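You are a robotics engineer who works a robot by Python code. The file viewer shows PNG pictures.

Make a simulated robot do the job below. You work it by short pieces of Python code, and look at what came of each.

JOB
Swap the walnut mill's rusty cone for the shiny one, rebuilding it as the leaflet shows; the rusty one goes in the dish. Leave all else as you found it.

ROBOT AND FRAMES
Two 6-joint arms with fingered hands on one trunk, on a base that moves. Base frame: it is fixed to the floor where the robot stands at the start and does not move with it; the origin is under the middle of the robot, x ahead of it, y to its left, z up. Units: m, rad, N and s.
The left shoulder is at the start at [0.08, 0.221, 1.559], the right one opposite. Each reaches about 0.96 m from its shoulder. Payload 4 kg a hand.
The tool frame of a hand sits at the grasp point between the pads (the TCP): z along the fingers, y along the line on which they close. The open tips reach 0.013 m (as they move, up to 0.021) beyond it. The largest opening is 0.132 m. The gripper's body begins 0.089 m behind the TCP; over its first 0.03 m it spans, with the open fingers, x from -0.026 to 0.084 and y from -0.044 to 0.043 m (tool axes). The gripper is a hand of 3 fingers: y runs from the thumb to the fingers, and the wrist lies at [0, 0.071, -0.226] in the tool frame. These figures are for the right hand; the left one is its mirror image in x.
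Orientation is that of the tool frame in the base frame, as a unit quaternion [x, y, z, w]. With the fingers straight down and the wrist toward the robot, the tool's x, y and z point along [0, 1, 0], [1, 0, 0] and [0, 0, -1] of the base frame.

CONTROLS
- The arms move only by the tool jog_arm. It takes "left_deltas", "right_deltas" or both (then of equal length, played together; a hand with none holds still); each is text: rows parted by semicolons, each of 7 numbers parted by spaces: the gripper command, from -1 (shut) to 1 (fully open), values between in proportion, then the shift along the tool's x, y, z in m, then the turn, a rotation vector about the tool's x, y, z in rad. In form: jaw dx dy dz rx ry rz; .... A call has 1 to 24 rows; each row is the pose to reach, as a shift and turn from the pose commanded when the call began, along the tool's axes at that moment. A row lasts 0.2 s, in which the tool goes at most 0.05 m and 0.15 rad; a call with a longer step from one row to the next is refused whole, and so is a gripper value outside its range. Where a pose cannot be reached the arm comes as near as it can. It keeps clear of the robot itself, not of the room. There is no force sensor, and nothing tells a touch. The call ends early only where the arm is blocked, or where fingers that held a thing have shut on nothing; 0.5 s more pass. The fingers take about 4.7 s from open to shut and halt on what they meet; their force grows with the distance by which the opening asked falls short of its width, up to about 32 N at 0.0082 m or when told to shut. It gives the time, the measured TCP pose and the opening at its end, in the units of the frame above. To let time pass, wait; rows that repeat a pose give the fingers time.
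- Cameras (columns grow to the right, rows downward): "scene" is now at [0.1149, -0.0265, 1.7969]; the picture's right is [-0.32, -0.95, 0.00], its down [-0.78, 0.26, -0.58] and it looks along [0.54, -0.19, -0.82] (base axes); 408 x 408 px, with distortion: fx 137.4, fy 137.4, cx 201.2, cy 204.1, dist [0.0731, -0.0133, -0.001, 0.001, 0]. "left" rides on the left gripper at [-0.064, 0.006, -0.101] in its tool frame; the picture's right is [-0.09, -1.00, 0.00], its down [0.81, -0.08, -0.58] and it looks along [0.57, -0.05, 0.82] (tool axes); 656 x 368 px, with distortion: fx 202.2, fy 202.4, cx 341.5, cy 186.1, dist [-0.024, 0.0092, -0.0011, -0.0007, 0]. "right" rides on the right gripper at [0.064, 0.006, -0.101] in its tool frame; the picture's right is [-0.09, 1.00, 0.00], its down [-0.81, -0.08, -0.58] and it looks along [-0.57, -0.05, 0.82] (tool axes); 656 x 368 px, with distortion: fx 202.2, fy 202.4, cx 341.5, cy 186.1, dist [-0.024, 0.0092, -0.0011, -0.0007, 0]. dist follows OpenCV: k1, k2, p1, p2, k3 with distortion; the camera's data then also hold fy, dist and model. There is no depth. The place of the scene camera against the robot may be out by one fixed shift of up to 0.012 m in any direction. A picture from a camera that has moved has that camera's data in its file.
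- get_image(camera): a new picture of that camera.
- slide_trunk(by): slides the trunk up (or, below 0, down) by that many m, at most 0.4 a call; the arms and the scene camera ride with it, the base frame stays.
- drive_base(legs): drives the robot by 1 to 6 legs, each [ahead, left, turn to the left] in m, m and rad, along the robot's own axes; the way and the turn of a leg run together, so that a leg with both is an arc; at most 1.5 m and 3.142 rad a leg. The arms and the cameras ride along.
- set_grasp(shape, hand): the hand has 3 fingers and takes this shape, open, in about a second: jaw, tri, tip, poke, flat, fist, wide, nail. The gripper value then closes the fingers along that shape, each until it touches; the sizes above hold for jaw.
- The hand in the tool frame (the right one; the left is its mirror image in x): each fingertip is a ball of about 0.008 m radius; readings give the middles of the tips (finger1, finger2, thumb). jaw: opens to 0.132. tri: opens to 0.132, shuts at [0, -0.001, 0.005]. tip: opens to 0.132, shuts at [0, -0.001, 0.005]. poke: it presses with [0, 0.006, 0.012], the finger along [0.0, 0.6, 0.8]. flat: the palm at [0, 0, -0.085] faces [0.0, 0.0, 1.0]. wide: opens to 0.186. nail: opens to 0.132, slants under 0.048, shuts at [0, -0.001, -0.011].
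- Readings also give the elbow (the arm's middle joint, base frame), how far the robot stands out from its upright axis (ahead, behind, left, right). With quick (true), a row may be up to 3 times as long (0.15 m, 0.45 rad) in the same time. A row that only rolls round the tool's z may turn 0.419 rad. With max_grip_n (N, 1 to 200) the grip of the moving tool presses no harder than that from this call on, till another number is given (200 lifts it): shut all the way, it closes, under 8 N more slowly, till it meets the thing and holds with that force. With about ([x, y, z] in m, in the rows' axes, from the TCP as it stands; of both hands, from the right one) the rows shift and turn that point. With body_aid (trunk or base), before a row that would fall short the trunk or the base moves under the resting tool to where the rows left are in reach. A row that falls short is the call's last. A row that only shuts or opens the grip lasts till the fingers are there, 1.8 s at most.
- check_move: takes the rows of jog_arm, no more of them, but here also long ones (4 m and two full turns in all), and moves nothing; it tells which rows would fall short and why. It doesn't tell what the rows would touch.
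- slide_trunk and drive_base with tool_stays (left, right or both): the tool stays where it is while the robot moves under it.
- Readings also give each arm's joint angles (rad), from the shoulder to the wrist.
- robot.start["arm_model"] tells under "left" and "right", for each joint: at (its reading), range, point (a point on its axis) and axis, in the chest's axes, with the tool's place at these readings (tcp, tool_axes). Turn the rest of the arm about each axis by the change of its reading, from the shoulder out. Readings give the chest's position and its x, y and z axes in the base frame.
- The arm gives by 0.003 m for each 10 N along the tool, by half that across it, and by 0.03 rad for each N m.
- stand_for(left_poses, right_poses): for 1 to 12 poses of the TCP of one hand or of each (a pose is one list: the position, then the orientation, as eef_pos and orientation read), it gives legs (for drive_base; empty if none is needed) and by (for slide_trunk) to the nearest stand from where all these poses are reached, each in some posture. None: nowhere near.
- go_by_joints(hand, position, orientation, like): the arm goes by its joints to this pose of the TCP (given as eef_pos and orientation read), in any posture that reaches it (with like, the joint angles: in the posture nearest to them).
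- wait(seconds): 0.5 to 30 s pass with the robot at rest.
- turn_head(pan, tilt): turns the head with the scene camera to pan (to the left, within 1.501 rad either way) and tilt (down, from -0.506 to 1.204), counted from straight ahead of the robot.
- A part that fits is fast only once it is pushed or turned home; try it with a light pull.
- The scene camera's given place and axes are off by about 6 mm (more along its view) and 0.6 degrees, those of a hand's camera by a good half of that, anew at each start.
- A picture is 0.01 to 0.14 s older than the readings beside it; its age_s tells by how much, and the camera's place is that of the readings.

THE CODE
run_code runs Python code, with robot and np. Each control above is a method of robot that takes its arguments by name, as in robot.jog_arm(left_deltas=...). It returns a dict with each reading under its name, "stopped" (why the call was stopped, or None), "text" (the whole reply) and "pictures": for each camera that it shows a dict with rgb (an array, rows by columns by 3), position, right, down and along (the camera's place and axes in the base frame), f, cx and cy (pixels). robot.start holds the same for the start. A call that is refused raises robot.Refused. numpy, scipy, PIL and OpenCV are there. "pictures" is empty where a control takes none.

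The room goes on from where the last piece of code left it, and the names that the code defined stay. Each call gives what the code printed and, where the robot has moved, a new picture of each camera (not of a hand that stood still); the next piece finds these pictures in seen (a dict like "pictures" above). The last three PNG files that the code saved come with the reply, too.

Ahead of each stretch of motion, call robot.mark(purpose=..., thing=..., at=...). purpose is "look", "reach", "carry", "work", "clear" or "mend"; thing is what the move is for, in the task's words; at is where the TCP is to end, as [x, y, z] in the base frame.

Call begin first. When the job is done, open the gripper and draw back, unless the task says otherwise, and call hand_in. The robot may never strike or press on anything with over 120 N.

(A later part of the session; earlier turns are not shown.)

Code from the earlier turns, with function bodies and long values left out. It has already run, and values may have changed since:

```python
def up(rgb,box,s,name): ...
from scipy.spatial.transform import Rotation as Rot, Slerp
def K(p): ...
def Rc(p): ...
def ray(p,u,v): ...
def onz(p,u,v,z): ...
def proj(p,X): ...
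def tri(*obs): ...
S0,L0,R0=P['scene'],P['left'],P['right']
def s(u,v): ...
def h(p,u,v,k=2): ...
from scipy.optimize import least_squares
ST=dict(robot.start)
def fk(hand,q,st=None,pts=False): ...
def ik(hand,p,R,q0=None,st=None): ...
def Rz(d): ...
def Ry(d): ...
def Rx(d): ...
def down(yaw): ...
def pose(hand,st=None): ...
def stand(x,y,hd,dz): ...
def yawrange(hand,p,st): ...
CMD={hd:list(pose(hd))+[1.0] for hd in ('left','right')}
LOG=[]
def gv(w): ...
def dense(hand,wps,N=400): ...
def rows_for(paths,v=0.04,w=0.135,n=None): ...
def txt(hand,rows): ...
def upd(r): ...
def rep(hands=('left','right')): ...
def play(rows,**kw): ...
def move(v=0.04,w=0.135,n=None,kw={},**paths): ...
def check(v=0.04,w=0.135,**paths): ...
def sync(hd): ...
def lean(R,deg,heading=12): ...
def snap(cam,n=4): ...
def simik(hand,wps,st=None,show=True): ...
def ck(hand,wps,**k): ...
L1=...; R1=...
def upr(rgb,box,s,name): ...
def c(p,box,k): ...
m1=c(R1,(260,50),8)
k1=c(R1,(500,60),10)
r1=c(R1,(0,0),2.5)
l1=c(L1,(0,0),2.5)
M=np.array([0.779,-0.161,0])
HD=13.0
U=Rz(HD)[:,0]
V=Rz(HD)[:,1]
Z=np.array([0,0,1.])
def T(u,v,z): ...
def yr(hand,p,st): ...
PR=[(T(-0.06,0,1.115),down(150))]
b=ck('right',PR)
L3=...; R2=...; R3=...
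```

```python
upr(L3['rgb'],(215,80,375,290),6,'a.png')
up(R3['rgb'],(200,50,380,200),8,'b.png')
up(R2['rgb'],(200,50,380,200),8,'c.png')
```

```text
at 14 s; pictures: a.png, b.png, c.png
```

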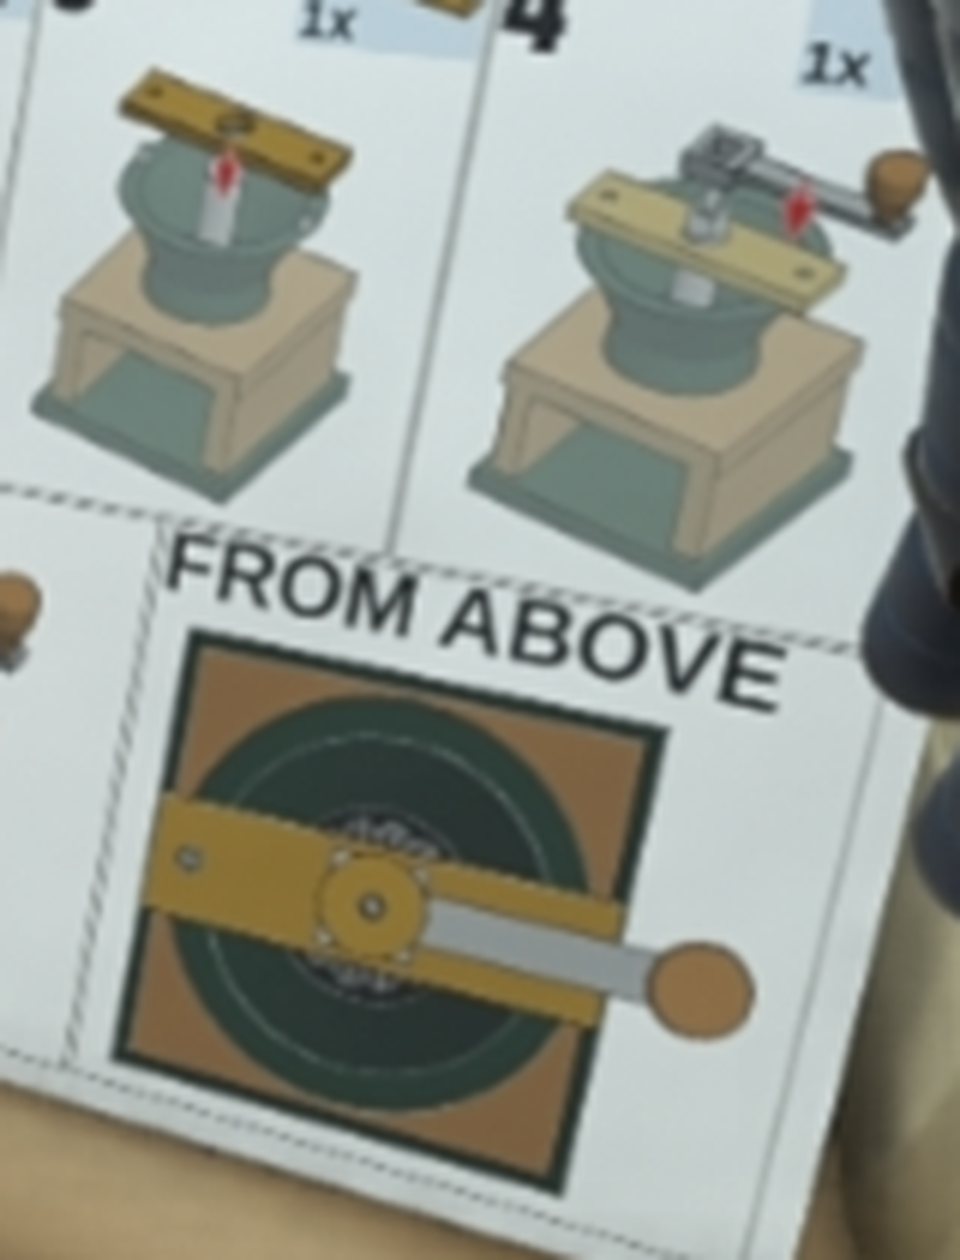

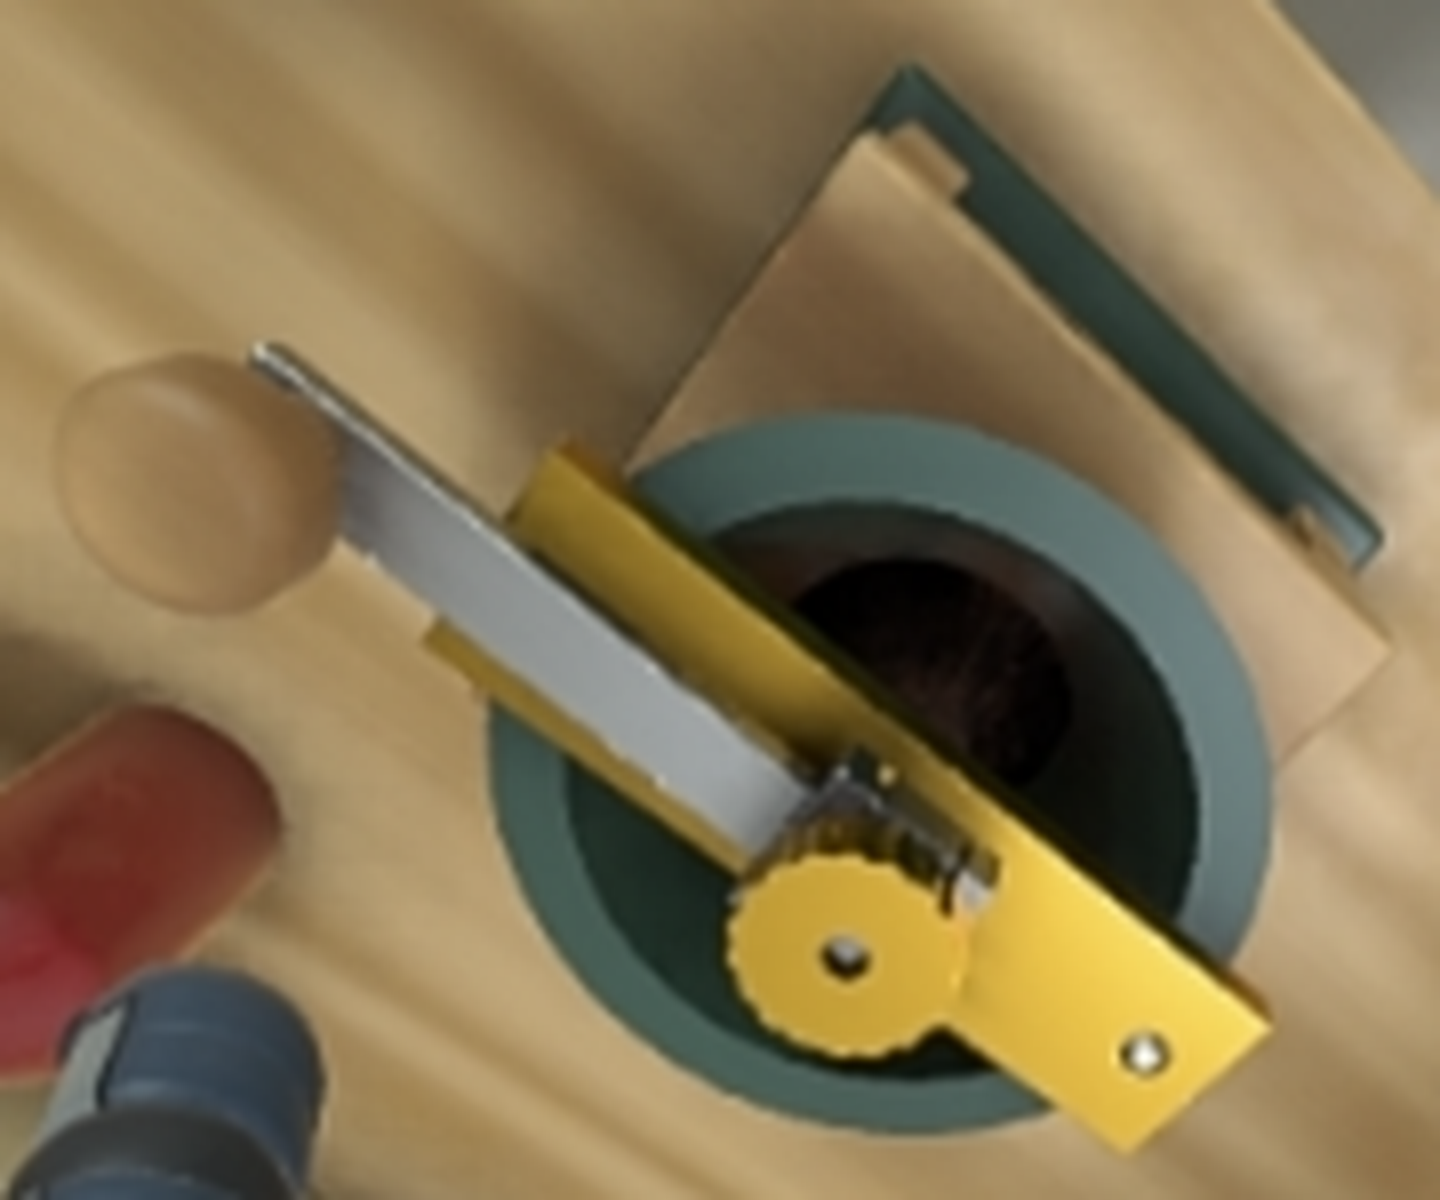

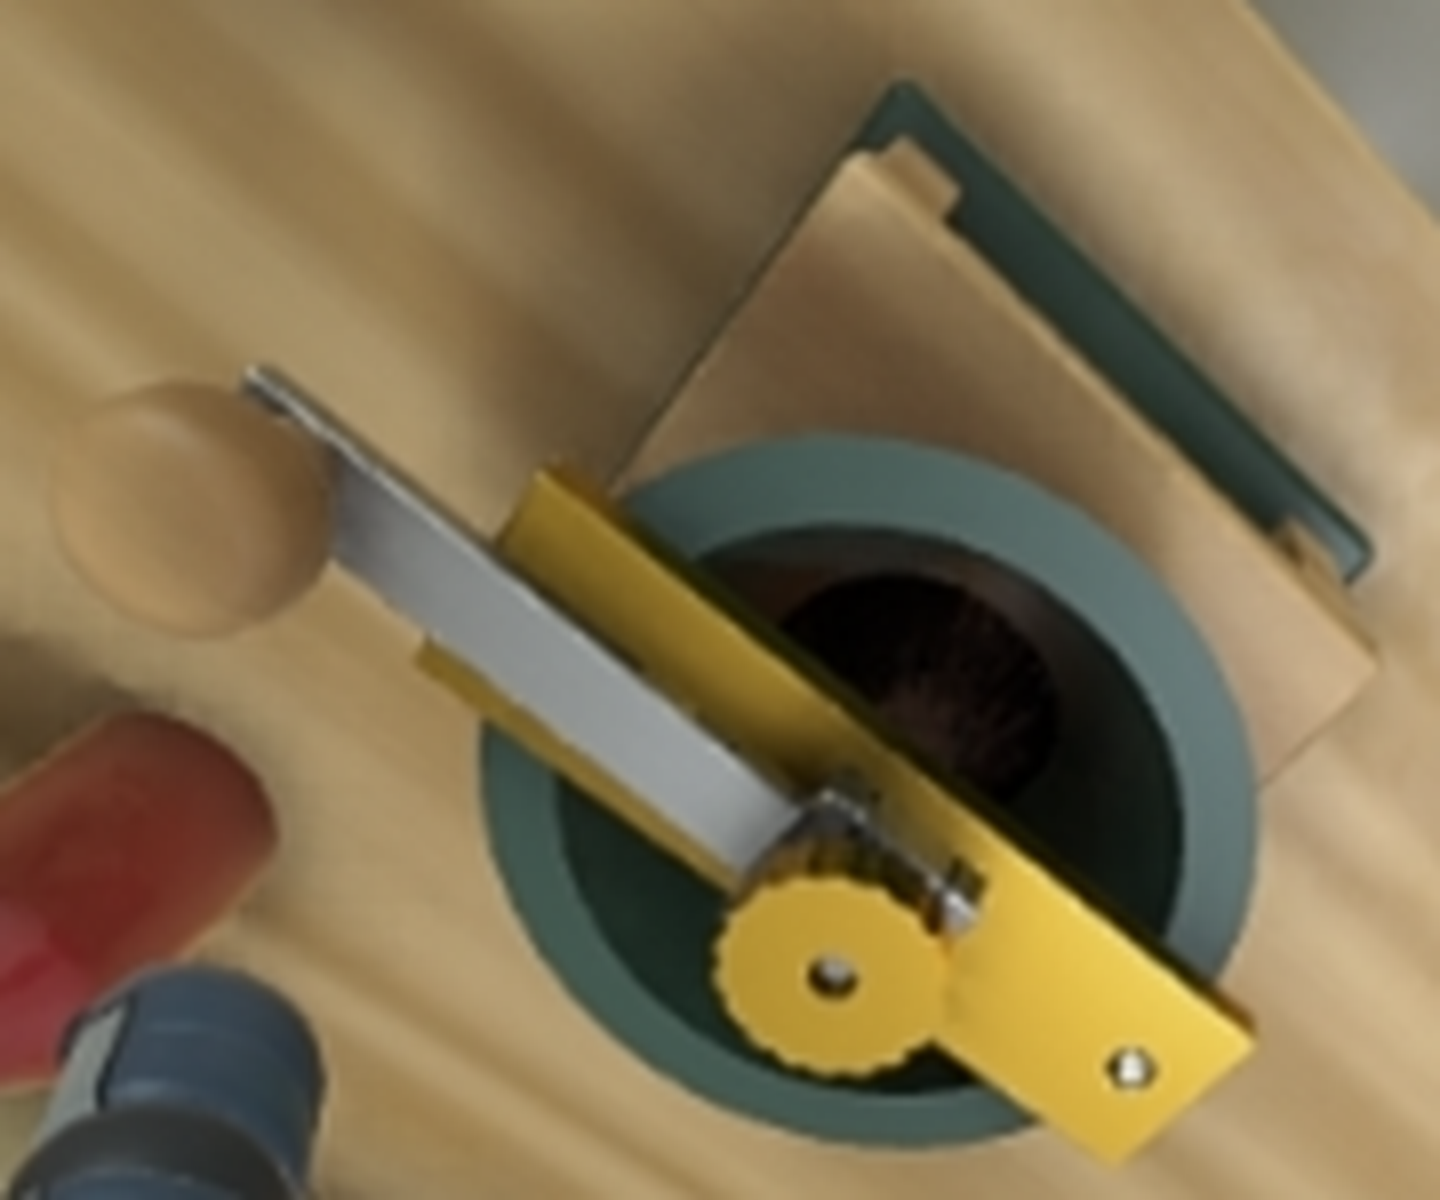

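```python
for p,n in ((R0,'R0'),(R1,'R1'),(R2,'R2'),(R3,'R3'),(L0,'L0'),(L1,'L1'),(L3,'L3')): p['cam']='right' if n[0]=='R' else 'left'; p['name']=n
m3=c(R3,(200,50),8); m2=c(R2,(200,50),8); r2=c(R2,(0,0),2.5)
def l3(u,v): return c(L3,(0,0),2.5)(1639-u,919-v)
OBS={
'nut':[m1(690,963),m2(832,976),m3(845,958)],
'pinL':[m1(986,817),m2(1131,1069),m3(1144,1054)],
'brNL':[m1(1063,744),m2(1254,1046),m3(1272,1027)],
'brFL':[m1(1036,878),m2(1116,1168),m3(1127,1156)],
'brNR':[m1(313,768),m2(541,473),m3(557,451)],
'brFR':[m2(415,661),m3(421,643)],
'armNR':[m1(143,856),m2(243,378),m3(250,354)],
'boardR':[m1(325,318),m2(848,160),m3(860,139),h(R0,1102,352)],
'boardL':[m1(1012,272),m2(1376,673),m3(1391,656)],
'footR':[m1(370,138),m2(903,136),m3(915,120),h(R0,982,272)],
'footRi':[m1(437,135),m2(960,190),m3(970,176),h(R0,984,245)],
'cone':[k1(712,602),r2(1115,624),h(L0,160,177)],
'matFR':[r1(1117,410),l1(430,322),r2(873,604),l3(1085,903)],
'matNR':[r1(1294,126),r2(1092,464)],
'matFL':[l1(830,372),l3(557,671)],
'brass':[r1(1444,495),l1(976,516),h(L0,175,672),r2(1026,799)],
'leafBL':[r1(1489,428),l1(1054,424),l3(384,541)],
'leafBR':[r2(846,635),l3(1027,744)],
'leafnut':[l1(628,478),l3(857,572)],
'tomato':[l1(1242,341),l3(47,634)],
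}
CAL={'left':np.zeros(6),'right':np.zeros(6)}
def adj(p,x):
    q=dict(p);R=Rc(p); u_,_,v_=np.linalg.svd(R);R=u_@v_
    q['position']=np.array(p['position'])+R@x[:3]; R=R@Rot.from_rotvec(x[3:]).as_matrix()
    q['right'],q['down'],q['along']=R.T; return q
def cal(p): return adj(p,CAL[p['cam']]+p.get('dx',0))
def BA(OBS,sp=0.0005,sr=0.0012,show=True):
    names=list(OBS); pics={o[0]['name']:o[0] for v in OBS.values() for o in v}; pn=list(pics)
    x0=np.r_[np.zeros(12+6*len(pn)),np.concatenate([tri(*OBS[n])[0] for n in names])]
    def f(x,det=False):
        C={'left':x[:6],'right':x[6:12]}; D=x[12:12+6*len(pn)].reshape(-1,6); X=x[12+6*len(pn):].reshape(-1,3)
        Q={n:adj(pics[n],C[pics[n]['cam']]+D[i]) for i,n in enumerate(pn)}
        rs={n:np.concatenate([proj(Q[p['name']],X[i])[0]-(u,v) for p,u,v in OBS[n]]) for i,n in enumerate(names)}
        if det: return C,D,X,rs
        return np.r_[np.concatenate(list(rs.values()))/0.35,x[:12]/np.tile([.002]*3+[.004]*3,2),(D/([sp]*3+[sr]*3)).ravel()]
    r=least_squares(f,x0,loss='soft_l1',x_scale=0.001); C,D,X,rs=f(r.x,True)
    CAL.update(C)
    for i,n in enumerate(pn): pics[n]['dx']=D[i]
    if show:
        print({k:(v*1000).round(1) for k,v in C.items()})
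        for i,n in enumerate(pn): print(n,(D[i]*1000).round(1))
        for i,n in enumerate(names): print(n,X[i],np.abs(rs[n]).max().round(2))
    return dict(zip(names,X))
PT=BA(OBS)
print(np.linalg.norm(PT['brNL']-PT['brNR']),np.linalg.norm(PT['brNL']-PT['brFL']))
d=PT['brNL']-PT['brNR'];print(np.degrees(np.arctan2(d[1],d[0]))-90)
```

```text
{'left': array([ 2.5, -1.8,  2.1,  1.8,  4.6,  0.2]), 'right': array([-0.5,  0.2, -2. ,  2. ,  0.2, -3.3])}
R1 [ 0.4  0.3  0.  -0.2  0.4 -0.1]
R2 [-0.   0.3 -0.  -0.9  0.   0.2]
R3 [-0.3 -1.9 -0.1  1.  -0.4 -0.4]
R0 [-0.1 -0.  -0.1  0.3  0.   0.1]
L0 [ 0.1  0.   0.1 -0.1  0.2 -0.2]
L1 [ 0.2  0.1  0.3 -0.3  0.8  0.5]
L3 [-0.2 -0.3 -0.4  0.6 -0.7 -0.3]
nut [ 0.7768 -0.1626  1.0384] 0.19
pinL [ 0.7655 -0.1109  1.0074] 0.14
brNL [ 0.7465 -0.1039  1.008 ] 0.2
brFL [ 0.779  -0.0964  1.0078] 0.27
brNR [ 0.7752 -0.2283  1.0046] 0.37
brFR [ 0.8176 -0.2207  0.9888] 0.18
armNR [ 0.7933 -0.2571  1.0125] 0.12
boardR [ 0.7325 -0.2335  0.9365] 0.59
boardL [ 0.7072 -0.116   0.9337] 0.14
footR [ 0.7325 -0.2316  0.8722] 0.34
footRi [ 0.7294 -0.2189  0.8725] 0.42
cone [0.7027 0.1788 0.9555] 0.21
matFR [0.911  0.1309 0.8698] 0.58
matNR [0.6561 0.0894 0.8653] 0.45
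matFL [0.8723 0.3872 0.8679] 0.49
brass [0.9246 0.5212 0.9295] 0.25
leafBL [0.8763 0.5724 0.8632] 1.0
leafBR [0.9653 0.1599 0.8663] 0.07
leafnut [0.9755 0.2625 0.9207] 0.05
tomato [0.7471 0.6005 0.8946] 0.17
0.12768412561972065 0.0333439312772
12.977516430041263
at 14 s; pictures: none, as the robot has not moved
```

```python
def onpl(p,u,v,X0,n):
    o,d=ray(p,u,v); return o+d*((X0-o)@n)/(d@n)
def cc(o): return (cal(o[0]),o[1],o[2])
M[:2]=PT['nut'][:2]
def uvz(X): return np.array([(X-M)@U,(X-M)@V,X[2]])
for nm,u_,pts in (('nut',-0.015,[(690,908),(690,855)]),('hub',-0.0135,[(610,842),(768,842),(612,795),(764,792)]),('arm',-0.008,[(600,858),(600,835),(143,856),(146,835)]),('bridge',-0.0165,[(700,758),(700,728),(1063,744),(1060,713),(313,768),(315,740)])):
    print(nm,[uvz(onpl(*cc(m1(*q)),T(u_,0,0),U)) for q in pts])
print('nut dia',np.linalg.norm(onz(*cc(m3(727,940)),1.038)-onz(*cc(m3(970,975)),1.038)))
q=adj(R3,CAL['right']);print('post-drive nut',onz(q,*m3(845,958)[1:],1.038),onz(q,*m3(1144,1054)[1:],1.007))
ROBS=lean(down(160),20,70); POBS=T(-0.07,-0.108,1.02)
PR=[(T(-0.075,-0.075,1.10),lean(down(155),12,70)),(POBS,ROBS)]
PL=[(T(0.08,0.26,1.09),lean(down(-115),8),gv(0.11)),(T(0,0.09,1.10),down(-160),gv(0.075))]
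simik('right',PR);simik('left',PL)
check(left=PL,right=PR)
```

```text
nut [array([-0.015 ,  0.0004,  1.0394]), array([-0.015 ,  0.0006,  1.028 ])]
hub [array([-0.0135, -0.0126,  1.0228]), array([-0.0135,  0.0135,  1.0245]), array([-0.0135, -0.0123,  1.0119]), array([-0.0135,  0.0134,  1.013 ])]
arm [array([-0.008 , -0.0147,  1.0211]), array([-0.008 , -0.0147,  1.0157]), array([-0.008 , -0.0942,  1.0153]), array([-0.008 , -0.0945,  1.0103])]
bridge [array([-0.0165,  0.0029,  1.0072]), array([-0.0165,  0.0031,  0.9998]), array([-0.0165,  0.0638,  1.0082]), array([-0.0165,  0.0645,  1.0006]), array([-0.0165, -0.0636,  1.0048]), array([-0.0165, -0.064 ,  0.9978])]
nut dia 0.03141208524815897
post-drive nut [ 0.7785 -0.1602  1.038 ] [ 0.767  -0.1084  1.007 ]
[[ 0.721 -0.207  1.114 -0.565  0.074  2.063 -0.654 -1.789 -2.091  0.   ]
 [ 0.721 -0.241  1.106 -0.467 -0.049  2.169 -0.554 -1.654 -2.113  0.   ]
 [ 0.722 -0.266  1.086 -0.362 -0.164  2.206 -0.445 -1.465 -2.135  0.   ]
 [ 0.727 -0.279  1.054 -0.286 -0.231  2.159 -0.375 -1.281 -2.152  0.   ]
 [ 0.733 -0.284  1.02  -0.233 -0.266  2.076 -0.323 -1.111 -2.165  0.   ]]
[[ 0.866  0.236  1.059  0.078  0.502  1.244 -0.728 -1.461 -1.479  0.   ]
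 [ 0.852  0.217  1.066  0.061  0.44   1.364 -0.713 -1.457 -1.618  0.   ]
 [ 0.838  0.197  1.073  0.039  0.384  1.472 -0.691 -1.452 -1.754  0.   ]
 [ 0.825  0.176  1.078  0.013  0.335  1.565 -0.666 -1.447 -1.881  0.   ]
 [ 0.814  0.154  1.083 -0.016  0.294  1.643 -0.639 -1.444 -1.997  0.   ]
 [ 0.804  0.13   1.087 -0.051  0.257  1.711 -0.608 -1.442 -2.109  0.   ]
 [ 0.795  0.105  1.09  -0.09   0.226  1.767 -0.576 -1.441 -2.213  0.   ]
 [ 0.787  0.079  1.093 -0.13   0.194  1.821 -0.532 -1.435 -2.309  0.   ]
 [ 0.779  0.052  1.095 -0.175  0.169  1.865 -0.49  -1.434 -2.395  0.   ]
 [ 0.772  0.022  1.097 -0.227  0.149  1.901 -0.448 -1.438 -2.476  0.   ]
 [ 0.766 -0.009  1.099 -0.284  0.137  1.926 -0.408 -1.443 -2.551  0.   ]
 [ 0.761 -0.041  1.1   -0.344  0.133  1.938 -0.371 -1.45  -2.617  0.   ]
 [ 0.757 -0.075  1.1   -0.409  0.138  1.938 -0.333 -1.457 -2.681  0.   ]]
13 every row is in reach
left fingertips at the last pose, as now bent (base frame): [[0.682, -0.09, 1.096], [0.69, -0.113, 1.096], [0.826, -0.05, 1.098]]
right fingertips at the last pose, as now bent (base frame): [[0.661, -0.267, 1.012], [0.668, -0.246, 1.02], [0.804, -0.308, 1.017]]
at 14 s; pictures: scene
```

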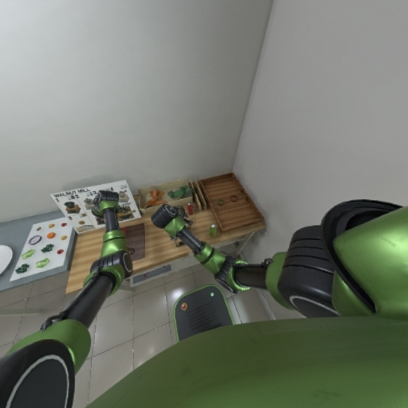

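```python
robot.mark(purpose='reach',thing='brass nut of the walnut mill',at=PL[-1][0].tolist())
move(left=PL,right=PR)
PIC={}
def take(i,cams=('left','right'),n=4):
    out=[]
    for cm in cams:
        p=snap(cm,n);p['cam']=cm;p['name']=cm[0].upper()+str(i);p['tcp']=pose(cm);p['tips']=np.array(ST[cm+'_fingertips']);p['cmd']=list(CMD[cm]);PIC[p['name']]=p;globals()[p['name']]=p;out.append(p)
    return out
take(4)
up(L4['rgb'],(0,0,656,368),2.5,'a.png');upr(R4['rgb'],(0,0,656,368),2.5,'b.png')
```

```text
left pos [ 0.756  -0.0758  1.1014] err mm [-0.5 -0.9  1.4] rot err deg [ 0.19 -0.13 -0.05] w 0.0744 q [-0.415, 0.131, 0.0, 1.955, -0.339, -1.463, -2.681]
right pos [ 0.7334 -0.2852  1.0207] err mm [ 0.5 -1.6  0.7] rot err deg [ 0.12  0.13 -0.07] w 0.1319 q [-0.232, -0.274, 0.0, 2.087, -0.321, -1.115, -2.164]
t 17.5 chest [0.2659, -0.2597, 1.558]
at 17 s; pictures: scene, right, left, a.png, b.png
```

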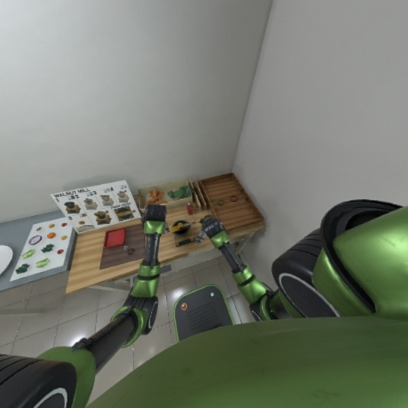

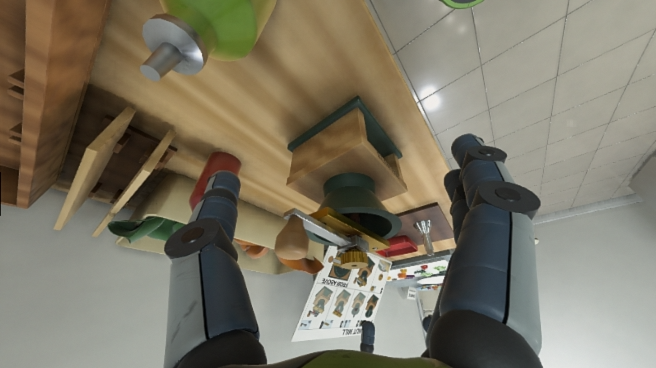

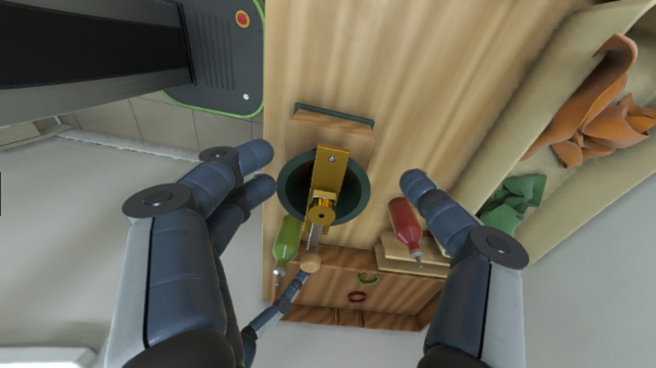

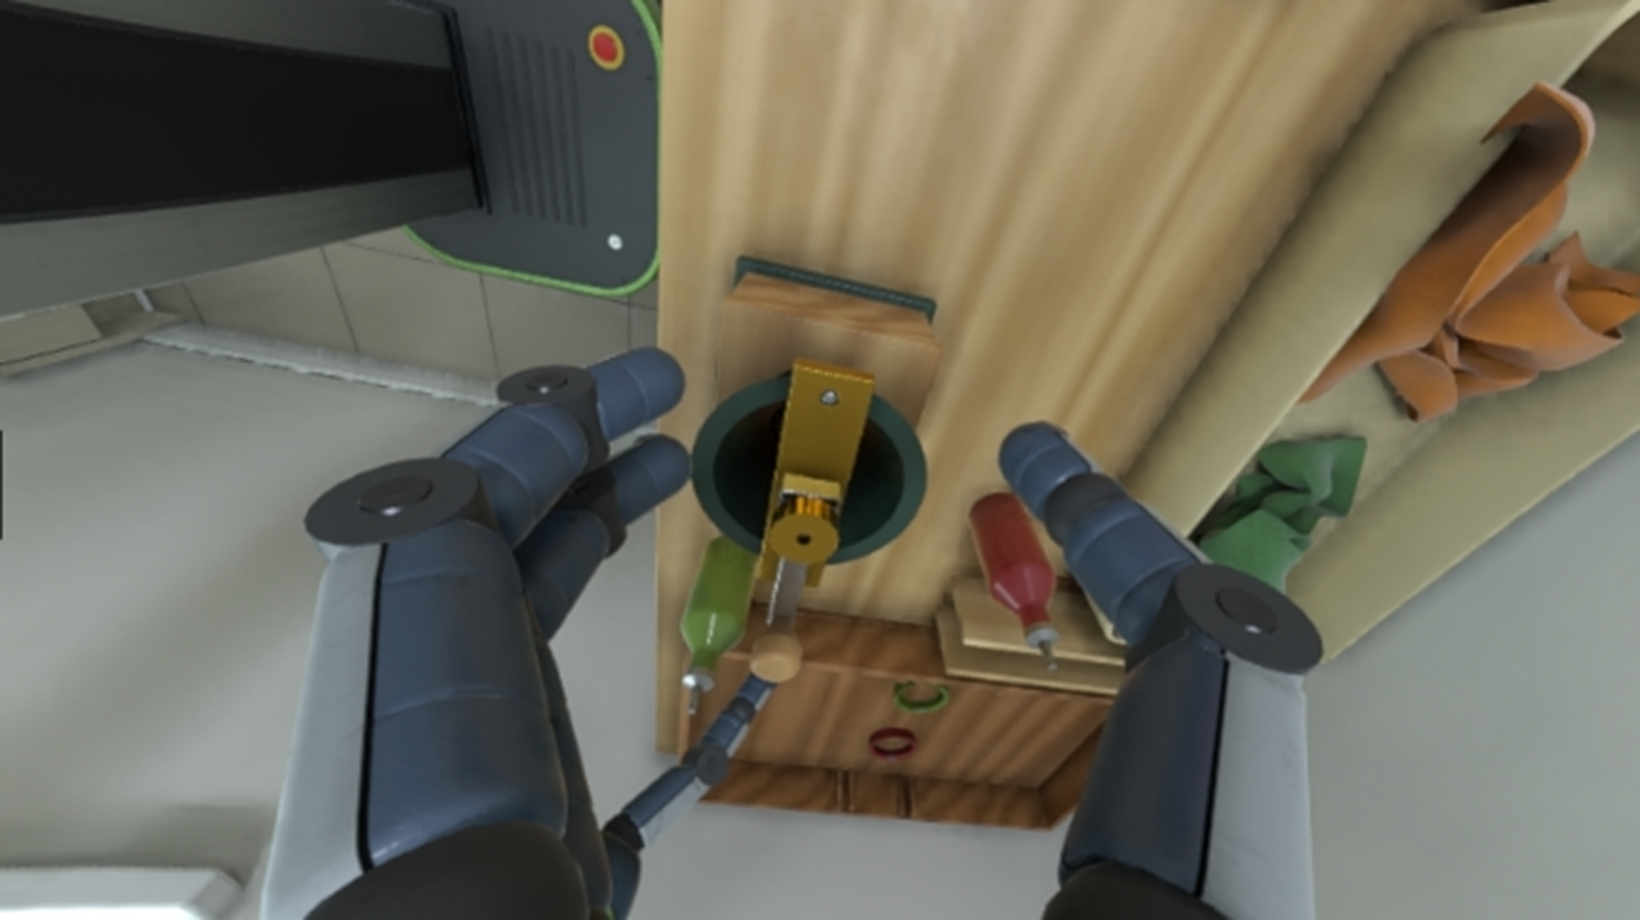

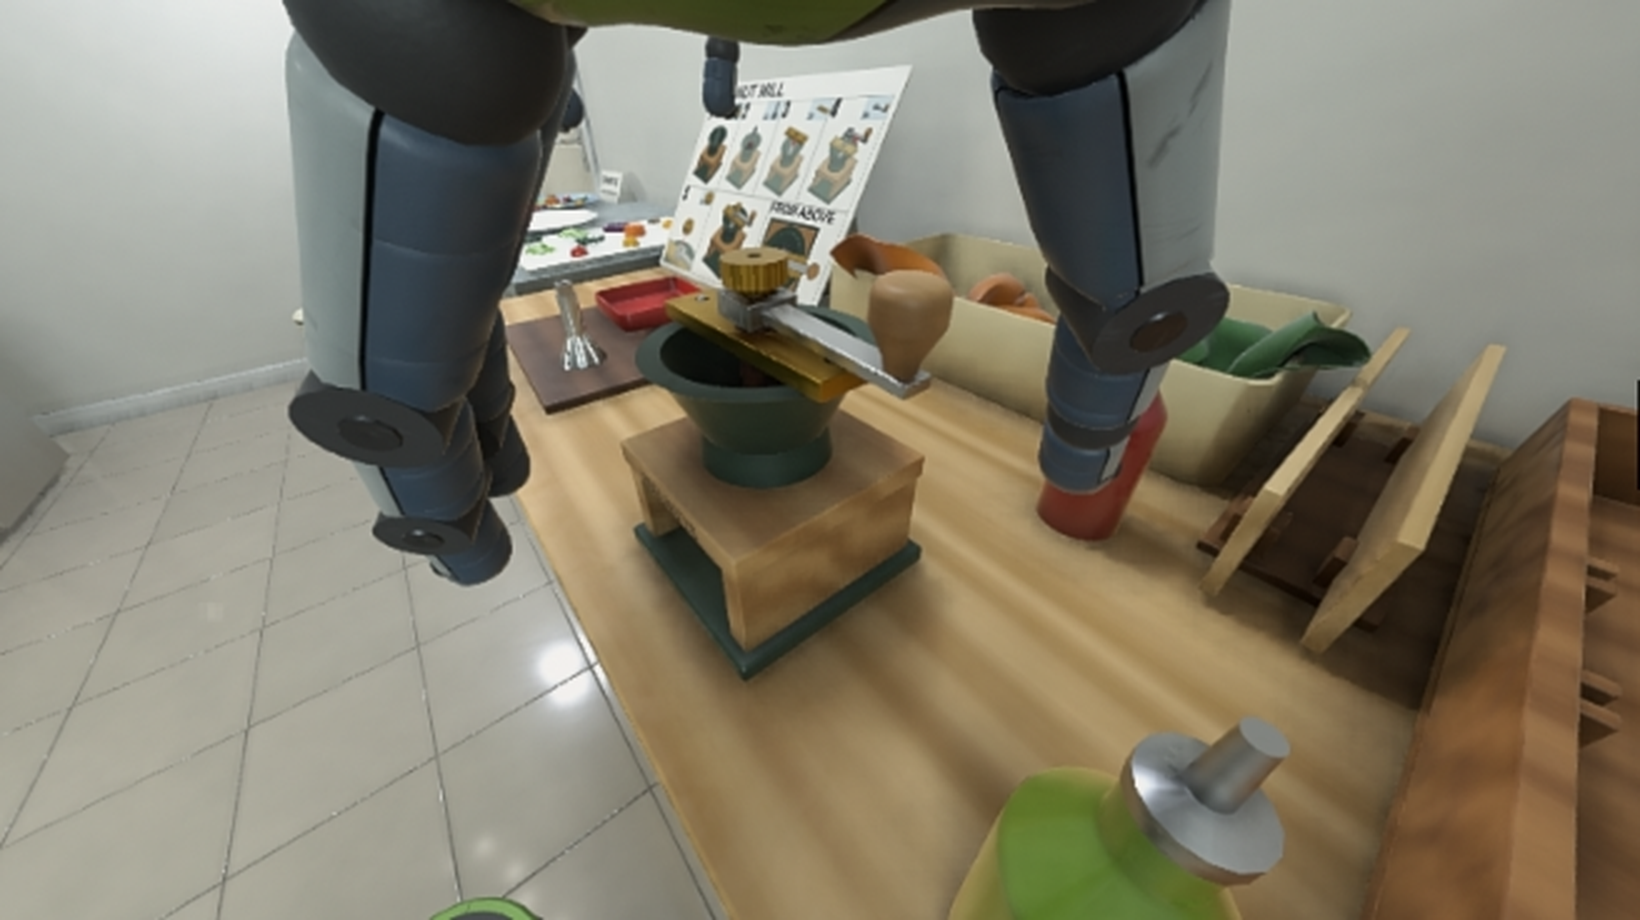

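```python
up(L4['rgb'],(270,95,380,280),7,'a.png');up(R4['rgb'],(265,170,415,280),10,'b.png');up(R4['rgb'],(275,85,445,265),7,'c.png')
print(ST['left_fingertips'])
```

```text
[[-0.0124, 0.0448, 0.0045], [0.0114, 0.0459, 0.0053], [0.0, -0.0471, 0.0043]]
at 17 s; pictures: a.png, b.png, c.png
```

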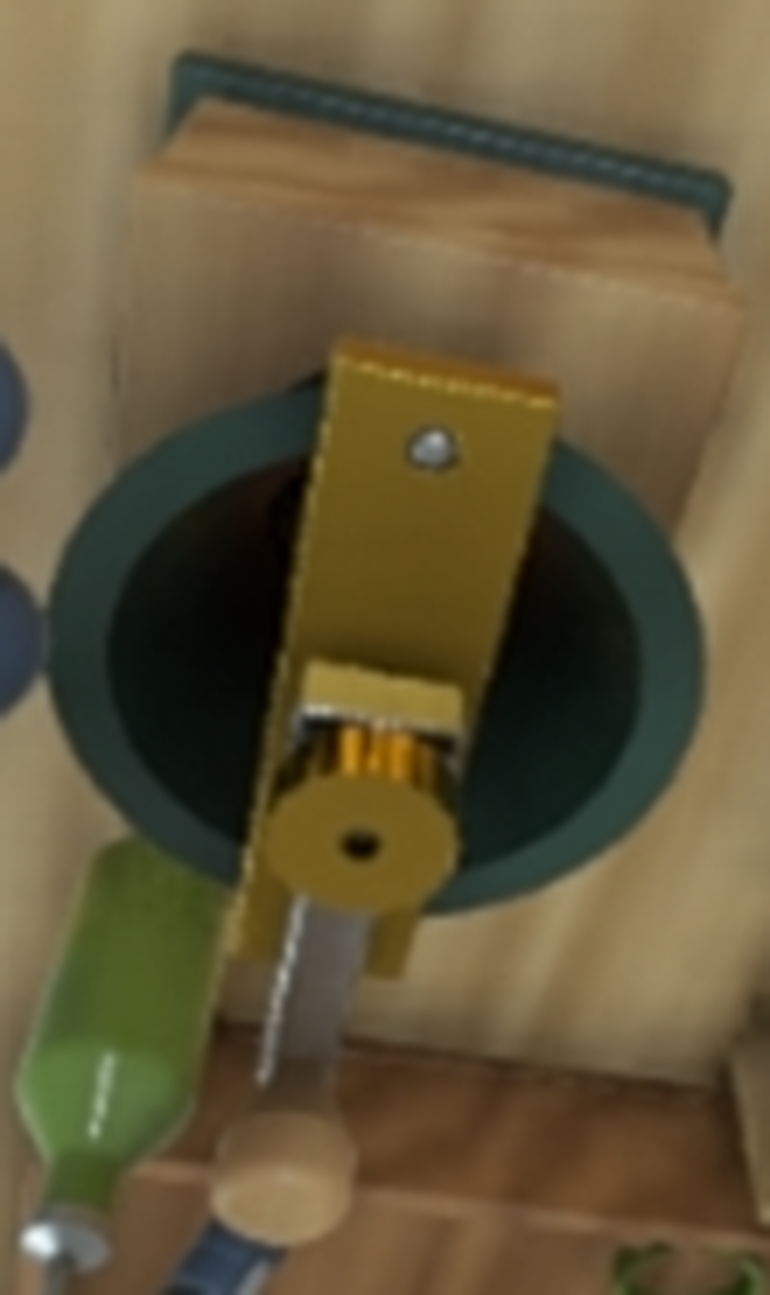

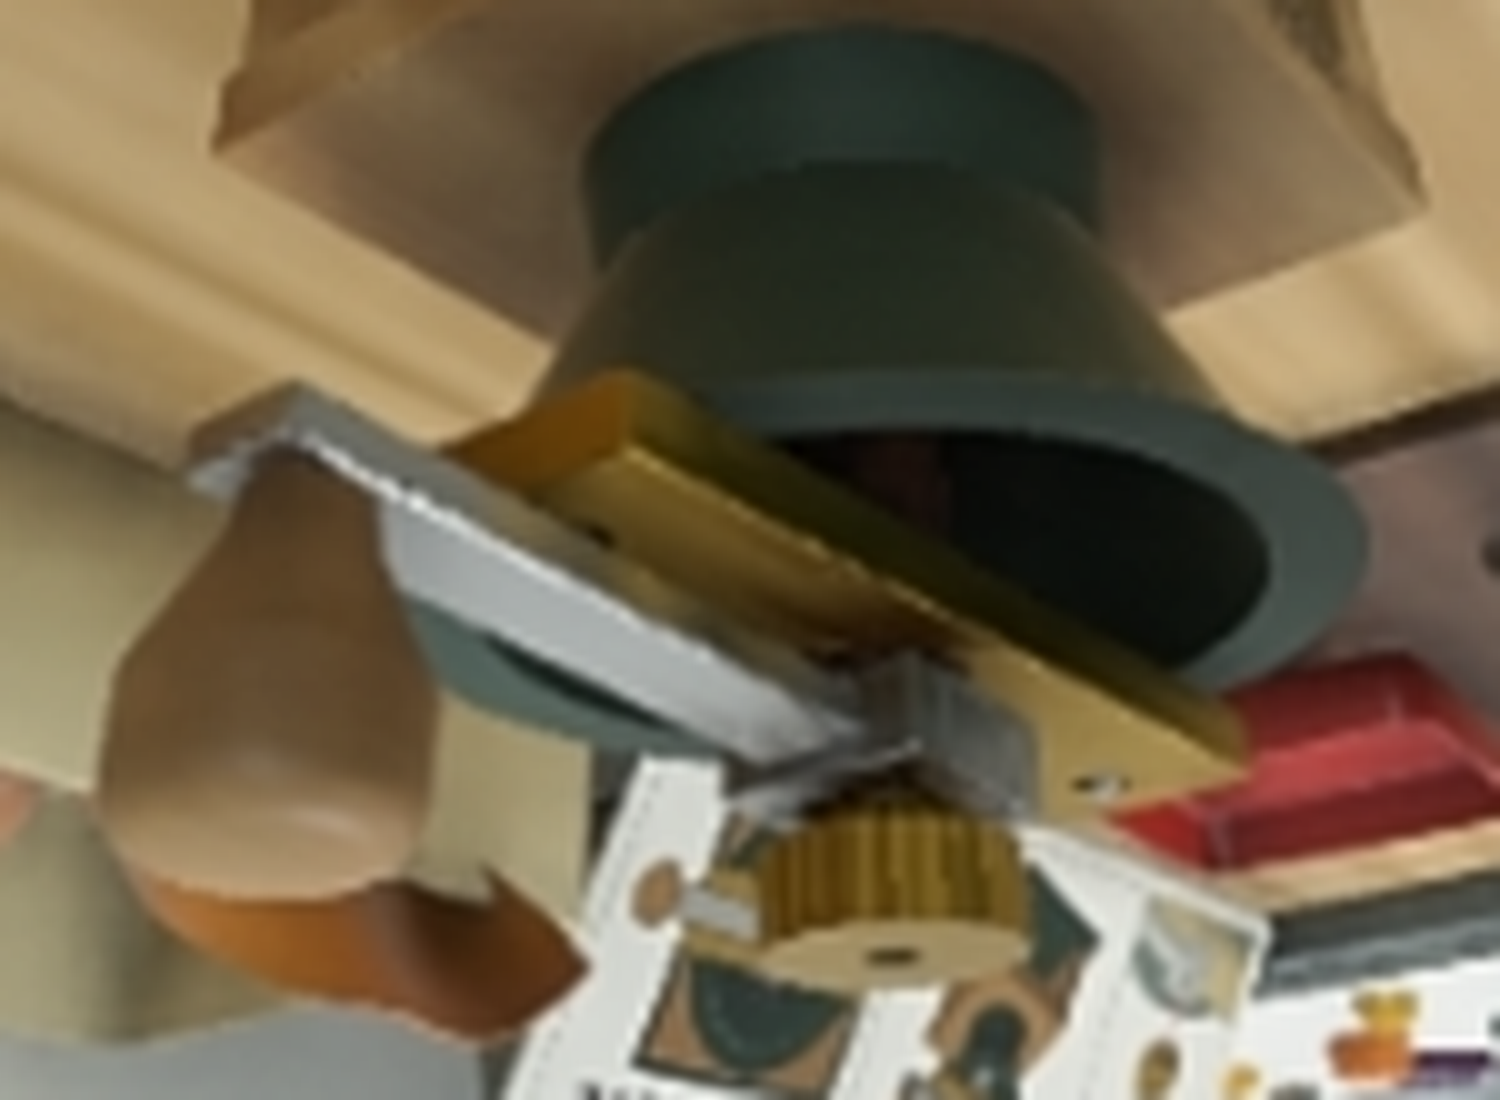

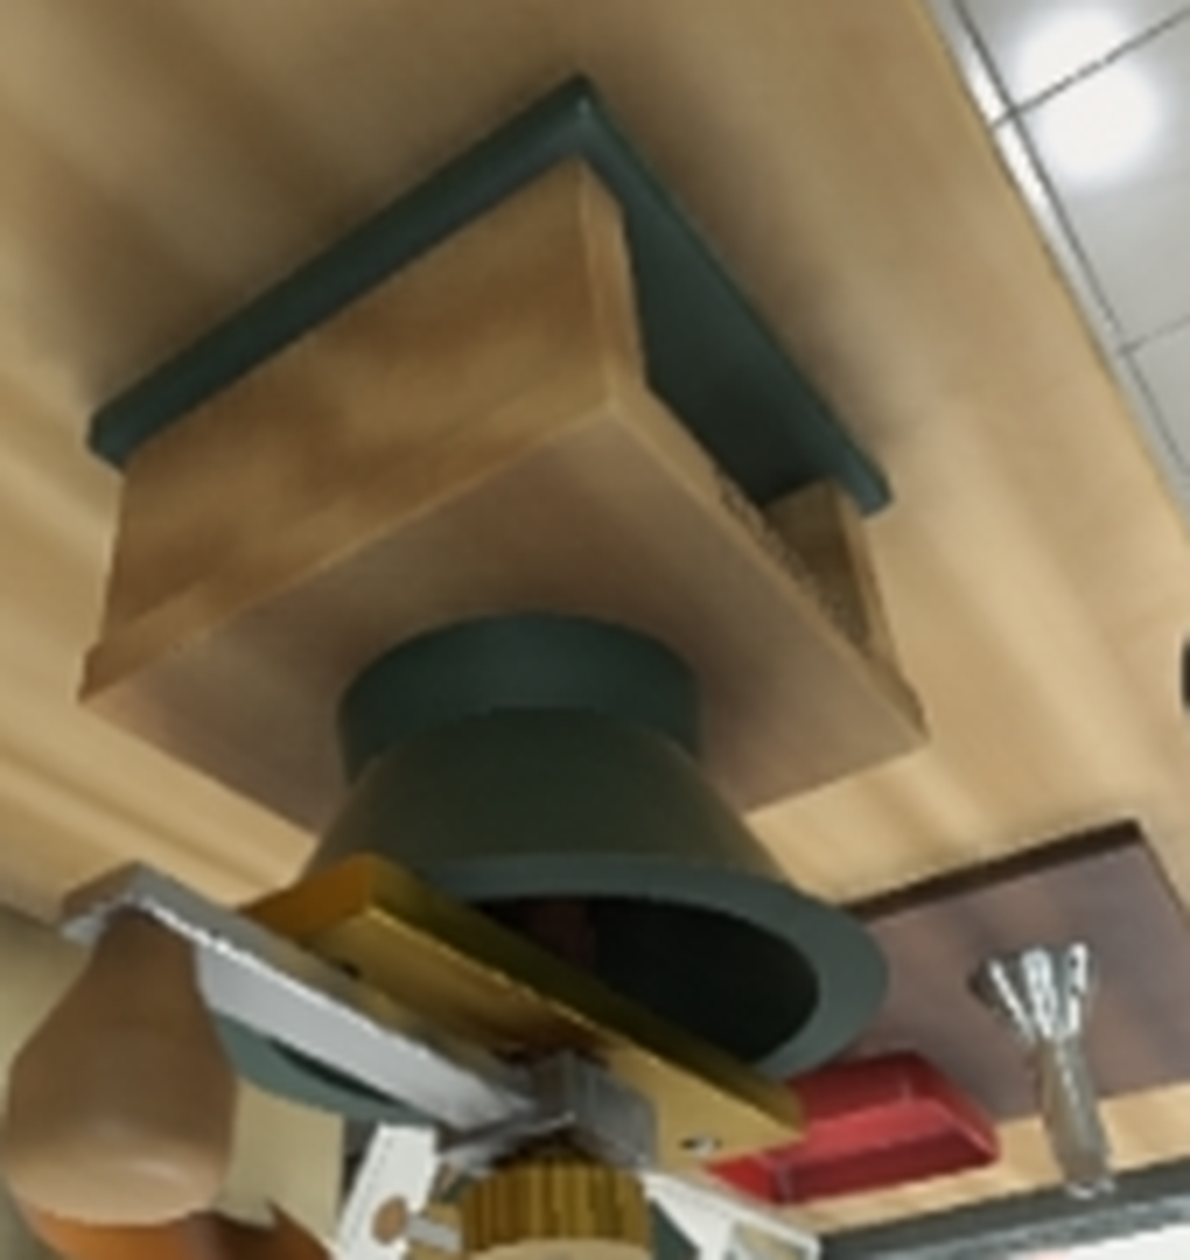

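```python
a4=c(L4,(270,95),7);b4=c(R4,(265,170),10);c4=c(R4,(275,85),7);l4=c(L4,(0,0),2.5)
def r4(u,v): return c(R4,(0,0),2.5)(1639-u,919-v)
for k,v in {'nut':[a4(360,844),b4(892,957)],'pinL':[a4(433,450),b4(1099,783)],'brNL':[a4(332,360),b4(1250,772)],'brFL':[a4(558,404)],'brNR':[a4(224,953),b4(624,448)],'brFR':[a4(403,979)],'armNR':[b4(290,432)],
 'boardR':[c4(612,404)],'boardL':[c4(928,742),a4(134,176)],'footR':[c4(581,155)],'footRi':[c4(620,207)],'cone':[c4(1088,1190)],'matNR':[c4(1141,838)]}.items(): OBS[k]+=v
OBS['redring']=[l4(892,742),r1(406,434),h(R0,1222,622)]
OBS['nozzle']=[l4(694,710),r4(1264,738),r1(460,340)]
del OBS['leafBL']
TIPS=[(l4(651,382),0),(l4(661,463),1),(l4(1032,455),2)]
PRE={'R0','R1','R2','L0','L1'}
def BA(OBS,sp=0.0005,sr=0.0012,show=True):
    names=list(OBS); pics={o[0]['name']:o[0] for v in OBS.values() for o in v}; pn=list(pics)
    x0=np.r_[np.zeros(18+6*len(pn)),np.concatenate([tri(*OBS[n])[0] for n in names])]
    def f(x,det=False):
        C={'left':x[:6],'right':x[6:12]}; G=x[12:18]; D=x[18:18+6*len(pn)].reshape(-1,6); X=x[18+6*len(pn):].reshape(-1,3)
        Q={n:adj(pics[n],C[pics[n]['cam']]+D[i]) for i,n in enumerate(pn)}
        XG=(X-M)@Rot.from_rotvec(G[3:]).as_matrix().T+M+G[:3]
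        rs={n:np.concatenate([proj(Q[p['name']],(XG if p['name'] in PRE else X)[i])[0]-(u,v) for p,u,v in OBS[n]]) for i,n in enumerate(names)}
        tp=np.concatenate([proj(adj(p,C[p['cam']]),p['tcp'][0]+p['tcp'][1]@p['tips'][j])[0]-(u,v) for (p,u,v),j in TIPS])
        if det: return C,G,D,X,rs,tp
        return np.r_[np.concatenate(list(rs.values()))/0.35,tp/0.9,x[:12]/np.tile([.002]*3+[.004]*3,2),G/[.004,.004,.001,.0003,.0003,.004],(D/([sp]*3+[sr]*3)).ravel()]
    r=least_squares(f,x0,loss='soft_l1',x_scale=0.001); C,G,D,X,rs,tp=f(r.x,True)
    CAL.update(C)
    for i,n in enumerate(pn): pics[n]['dx']=D[i]
    if show:
        print({k:(v*1000).round(1) for k,v in C.items()},'G',(G*1000).round(1),'tips',tp.round(1))
        for i,n in enumerate(pn): print(n,(D[i]*1000).round(1))
        for i,n in enumerate(names): print(n,X[i],np.abs(rs[n]).max().round(2))
    return dict(zip(names,X))
PT=BA(OBS)
for a,b in (('brNL','brNR'),('brFL','brFR'),('boardL','boardR')):
    d=PT[a]-PT[b];print(np.linalg.norm(d),np.degrees(np.arctan2(d[1],d[0]))-90)
print(np.mean([PT[k] for k in('brNL','brNR','brFL','brFR')],0))
for p in (L4,R4): print(p['tcp'][1].T@(p['position']-p['tcp'][0]),p['tcp'][1].T@Rc(p))
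```

```text
{'left': array([ 0.6, -3.8,  0.9, -0.6,  8.5,  0.7]), 'right': array([ 0.8,  0.6, -1.8,  2.4, -0.7, -2.4])} G [-0.5 -1.8 -0.5  0.1 -0.1  0.8] tips [-1.1 -1.8 -1.2 -0.1  1.   0. ]
R1 [-0.1  0.2  0.3 -0.2  0.2 -2. ]
R2 [-0.   0.1 -0.1  0.   0.1  0.3]
R3 [ 0.1 -0.6  0.   0.8  0.2 -0. ]
L4 [ 0.5  0.   0.3 -0.1  0.5  0.5]
R4 [ 0.1  0.1 -0.2 -0.7  0.5 -0.5]
R0 [-0.1  0.1 -0.1  0.3 -1.7  1.6]
L0 [ 0.4  0.2  0.3 -0.1  0.9 -0.7]
L1 [-0.4 -0.   0.   0.2 -0.6  0. ]
L3 [ 0.1  0.2 -0.  -0.4  0.   0.1]
nut [ 0.7759 -0.1606  1.0405] 0.36
pinL [ 0.7647 -0.1094  1.0095] 0.19
brNL [ 0.7459 -0.1022  1.0096] 0.37
brFL [ 0.7783 -0.0947  1.0095] 0.33
brNR [ 0.7728 -0.2259  1.0095] 1.33
brFR [ 0.806  -0.2191  1.0088] 0.47
armNR [ 0.7905 -0.2541  1.0165] 0.56
boardR [ 0.7313 -0.2309  0.9394] 1.13
boardL [ 0.7058 -0.1154  0.9393] 0.45
footR [ 0.7315 -0.2292  0.876 ] 0.36
footRi [ 0.7285 -0.2166  0.8762] 0.6
cone [0.7033 0.1788 0.957 ] 0.17
matFR [0.9101 0.131  0.8708] 0.44
matNR [0.6564 0.0866 0.8721] 0.65
matFL [0.8715 0.3866 0.8679] 0.7
brass [0.9253 0.5211 0.9295] 0.19
leafBR [0.9637 0.1599 0.8677] 0.18
leafnut [0.9751 0.262  0.9205] 0.1
tomato [0.7457 0.5981 0.8963] 0.12
redring [ 1.0653 -0.5986  0.8728] 0.91
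nozzle [ 0.7758 -0.3687  1.0114] 0.41
0.12660959248913384 12.28018089406605
0.1274200092809987 12.579134196441672
0.11830283237681297 12.441556747913722
[ 0.7757 -0.1605  1.0093]
[-0.0623  0.005  -0.1016] [[-0.091   0.8142  0.5734]
 [-0.9959 -0.0739 -0.053 ]
 [-0.0008 -0.5758  0.8176]]
[ 0.0642  0.0059 -0.1007] [[-0.0924 -0.8143 -0.573 ]
 [ 0.9957 -0.0765 -0.0515]
 [-0.0019 -0.5754  0.8179]]
at 17 s; pictures: none, as the robot has not moved
```

```python
L0['tcp']=pose('left',robot.start);R0['tcp']=pose('right',robot.start)
L1['tcp']=pose('left',LOG[0]);R1['tcp']=pose('right',LOG[0]);R2['tcp']=pose('right',LOG[1])
for p in (L0,L1,L4,R0,R1,R2,R4): print(p['name'],p['tcp'][1].T@(p['position']-p['tcp'][0]),(p['tcp'][1].T@Rc(p)).T.ravel())
MC={'left':Rot.from_matrix([p['tcp'][1].T@Rc(p) for p in (L0,L1,L4)]).mean().as_matrix(),'right':Rot.from_matrix([p['tcp'][1].T@Rc(p) for p in (R0,R1,R2,R4)]).mean().as_matrix()}
PC={'left':np.array([-0.064,0.006,-0.101]),'right':np.array([0.064,0.006,-0.101])}
def tool(p):
    R=Rot.from_matrix(Rc(p)@MC[p['cam']].T).as_matrix(); return p['position']-R@PC[p['cam']],R
def take(i,cams=('left','right'),n=4):
    for cm in cams:
        p=snap(cm,n);p['cam']=cm;p['name']=cm[0].upper()+str(i);p['read']=pose(cm);p['tcp']=tool(p);p['tips']=np.array(ST[cm+'_fingertips']);p['cmd']=list(CMD[cm]);PIC[p['name']]=p;globals()[p['name']]=p
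        print(p['name'],'tcp',p['tcp'][0],'uvz',uvz(p['tcp'][0]),'vs cmd mm',((p['tcp'][0]-CMD[cm][0])*1000).round(1),'deg',np.degrees(Rot.from_matrix(p['tcp'][1]@CMD[cm][1].T).as_rotvec()).round(2))
for p in (L4,R4): p['tcp']=tool(p); print(p['tcp'][0],p['tcp'][0]-p['cmd'][0])
PT=BA(OBS)
```

```text
L0 [-0.0655  0.0056 -0.1028] [-0.095  -0.9955 -0.0022  0.8142 -0.0764 -0.5754  0.5727 -0.0564  0.8178]
L1 [-0.0645  0.0079 -0.1019] [-0.092  -0.9958 -0.0014  0.8151 -0.0745 -0.5745  0.5719 -0.0541  0.8185]
L4 [-0.0623  0.005  -0.1016] [-0.091  -0.9959 -0.0008  0.8142 -0.0739 -0.5758  0.5734 -0.053   0.8176]
R0 [ 0.065   0.0061 -0.0996] [-0.0911  0.9959 -0.0024 -0.8149 -0.0759 -0.5746 -0.5724 -0.0503  0.8184]
R1 [ 0.0643  0.0071 -0.1002] [-0.0957  0.9955 -0.0007 -0.8132 -0.0786 -0.5767 -0.5741 -0.0545  0.8169]
R2 [ 0.066   0.0053 -0.0995] [-0.0917  0.9957  0.0002 -0.8142 -0.0749 -0.5757 -0.5733 -0.0528  0.8176]
R4 [ 0.0642  0.0059 -0.1007] [-0.0924  0.9957 -0.0019 -0.8143 -0.0765 -0.5754 -0.573  -0.0515  0.8179]
[ 0.7574 -0.0772  1.102 ] [ 0.0008 -0.0023  0.002 ]
[ 0.7334 -0.2853  1.0204] [ 0.0005 -0.0018  0.0004]
{'left': array([ 1.4, -2.1,  0.6, -0. ,  6.9,  1.3]), 'right': array([ 0.3,  1.2, -2.8,  2.2, -0.2, -1.7])} G [-0.8 -1.6 -0.6  0.  -0.1  0.4] tips [-0.3 -1.2 -0.6  0.3  0.5  0.5]
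R1 [-0.   0.4  0.4 -0.3  0.3 -1.9]
R2 [ 0.1 -0.  -0.2  0.   0.3  0.5]
R3 [-0.  -0.6  0.   0.9  0.  -0.1]
L4 [ 0.3 -0.3  0.1  0.1  0.4  0.4]
R4 [ 0.   0.1 -0.2 -0.7  0.3 -0.5]
R0 [-0.1  0.1 -0.1  0.4 -1.6  1.6]
L0 [ 0.2  0.1  0.2 -0.1  0.6 -0.5]
L1 [-0.2 -0.1  0.1  0.3 -0.3  0.1]
L3 [-0.   0.2 -0.  -0.3 -0.2 -0.1]
nut [ 0.7763 -0.1611  1.0416] 0.36
pinL [ 0.7651 -0.1098  1.0106] 0.19
brNL [ 0.7463 -0.1027  1.0107] 0.35
brFL [ 0.7787 -0.0952  1.0106] 0.35
brNR [ 0.7733 -0.2264  1.0105] 1.32
brFR [ 0.8064 -0.2196  1.0099] 0.42
armNR [ 0.791  -0.2546  1.0175] 0.51
boardR [ 0.7317 -0.2314  0.9403] 1.1
boardL [ 0.7062 -0.1158  0.9403] 0.44
footR [ 0.7319 -0.2297  0.8768] 0.35
footRi [ 0.7289 -0.217   0.877 ] 0.57
cone [0.7037 0.1796 0.9577] 0.14
matFR [0.9106 0.1313 0.8718] 0.49
matNR [0.6566 0.0867 0.873 ] 0.68
matFL [0.8721 0.3872 0.8692] 0.66
brass [0.9255 0.5216 0.9311] 0.23
leafBR [0.9644 0.1602 0.8685] 0.17
leafnut [0.9756 0.2625 0.9219] 0.07
tomato [0.7465 0.5994 0.8973] 0.12
redring [ 1.0628 -0.596   0.8755] 1.14
nozzle [ 0.7762 -0.3693  1.0124] 0.3
at 17 s; pictures: none, as the robot has not moved
```

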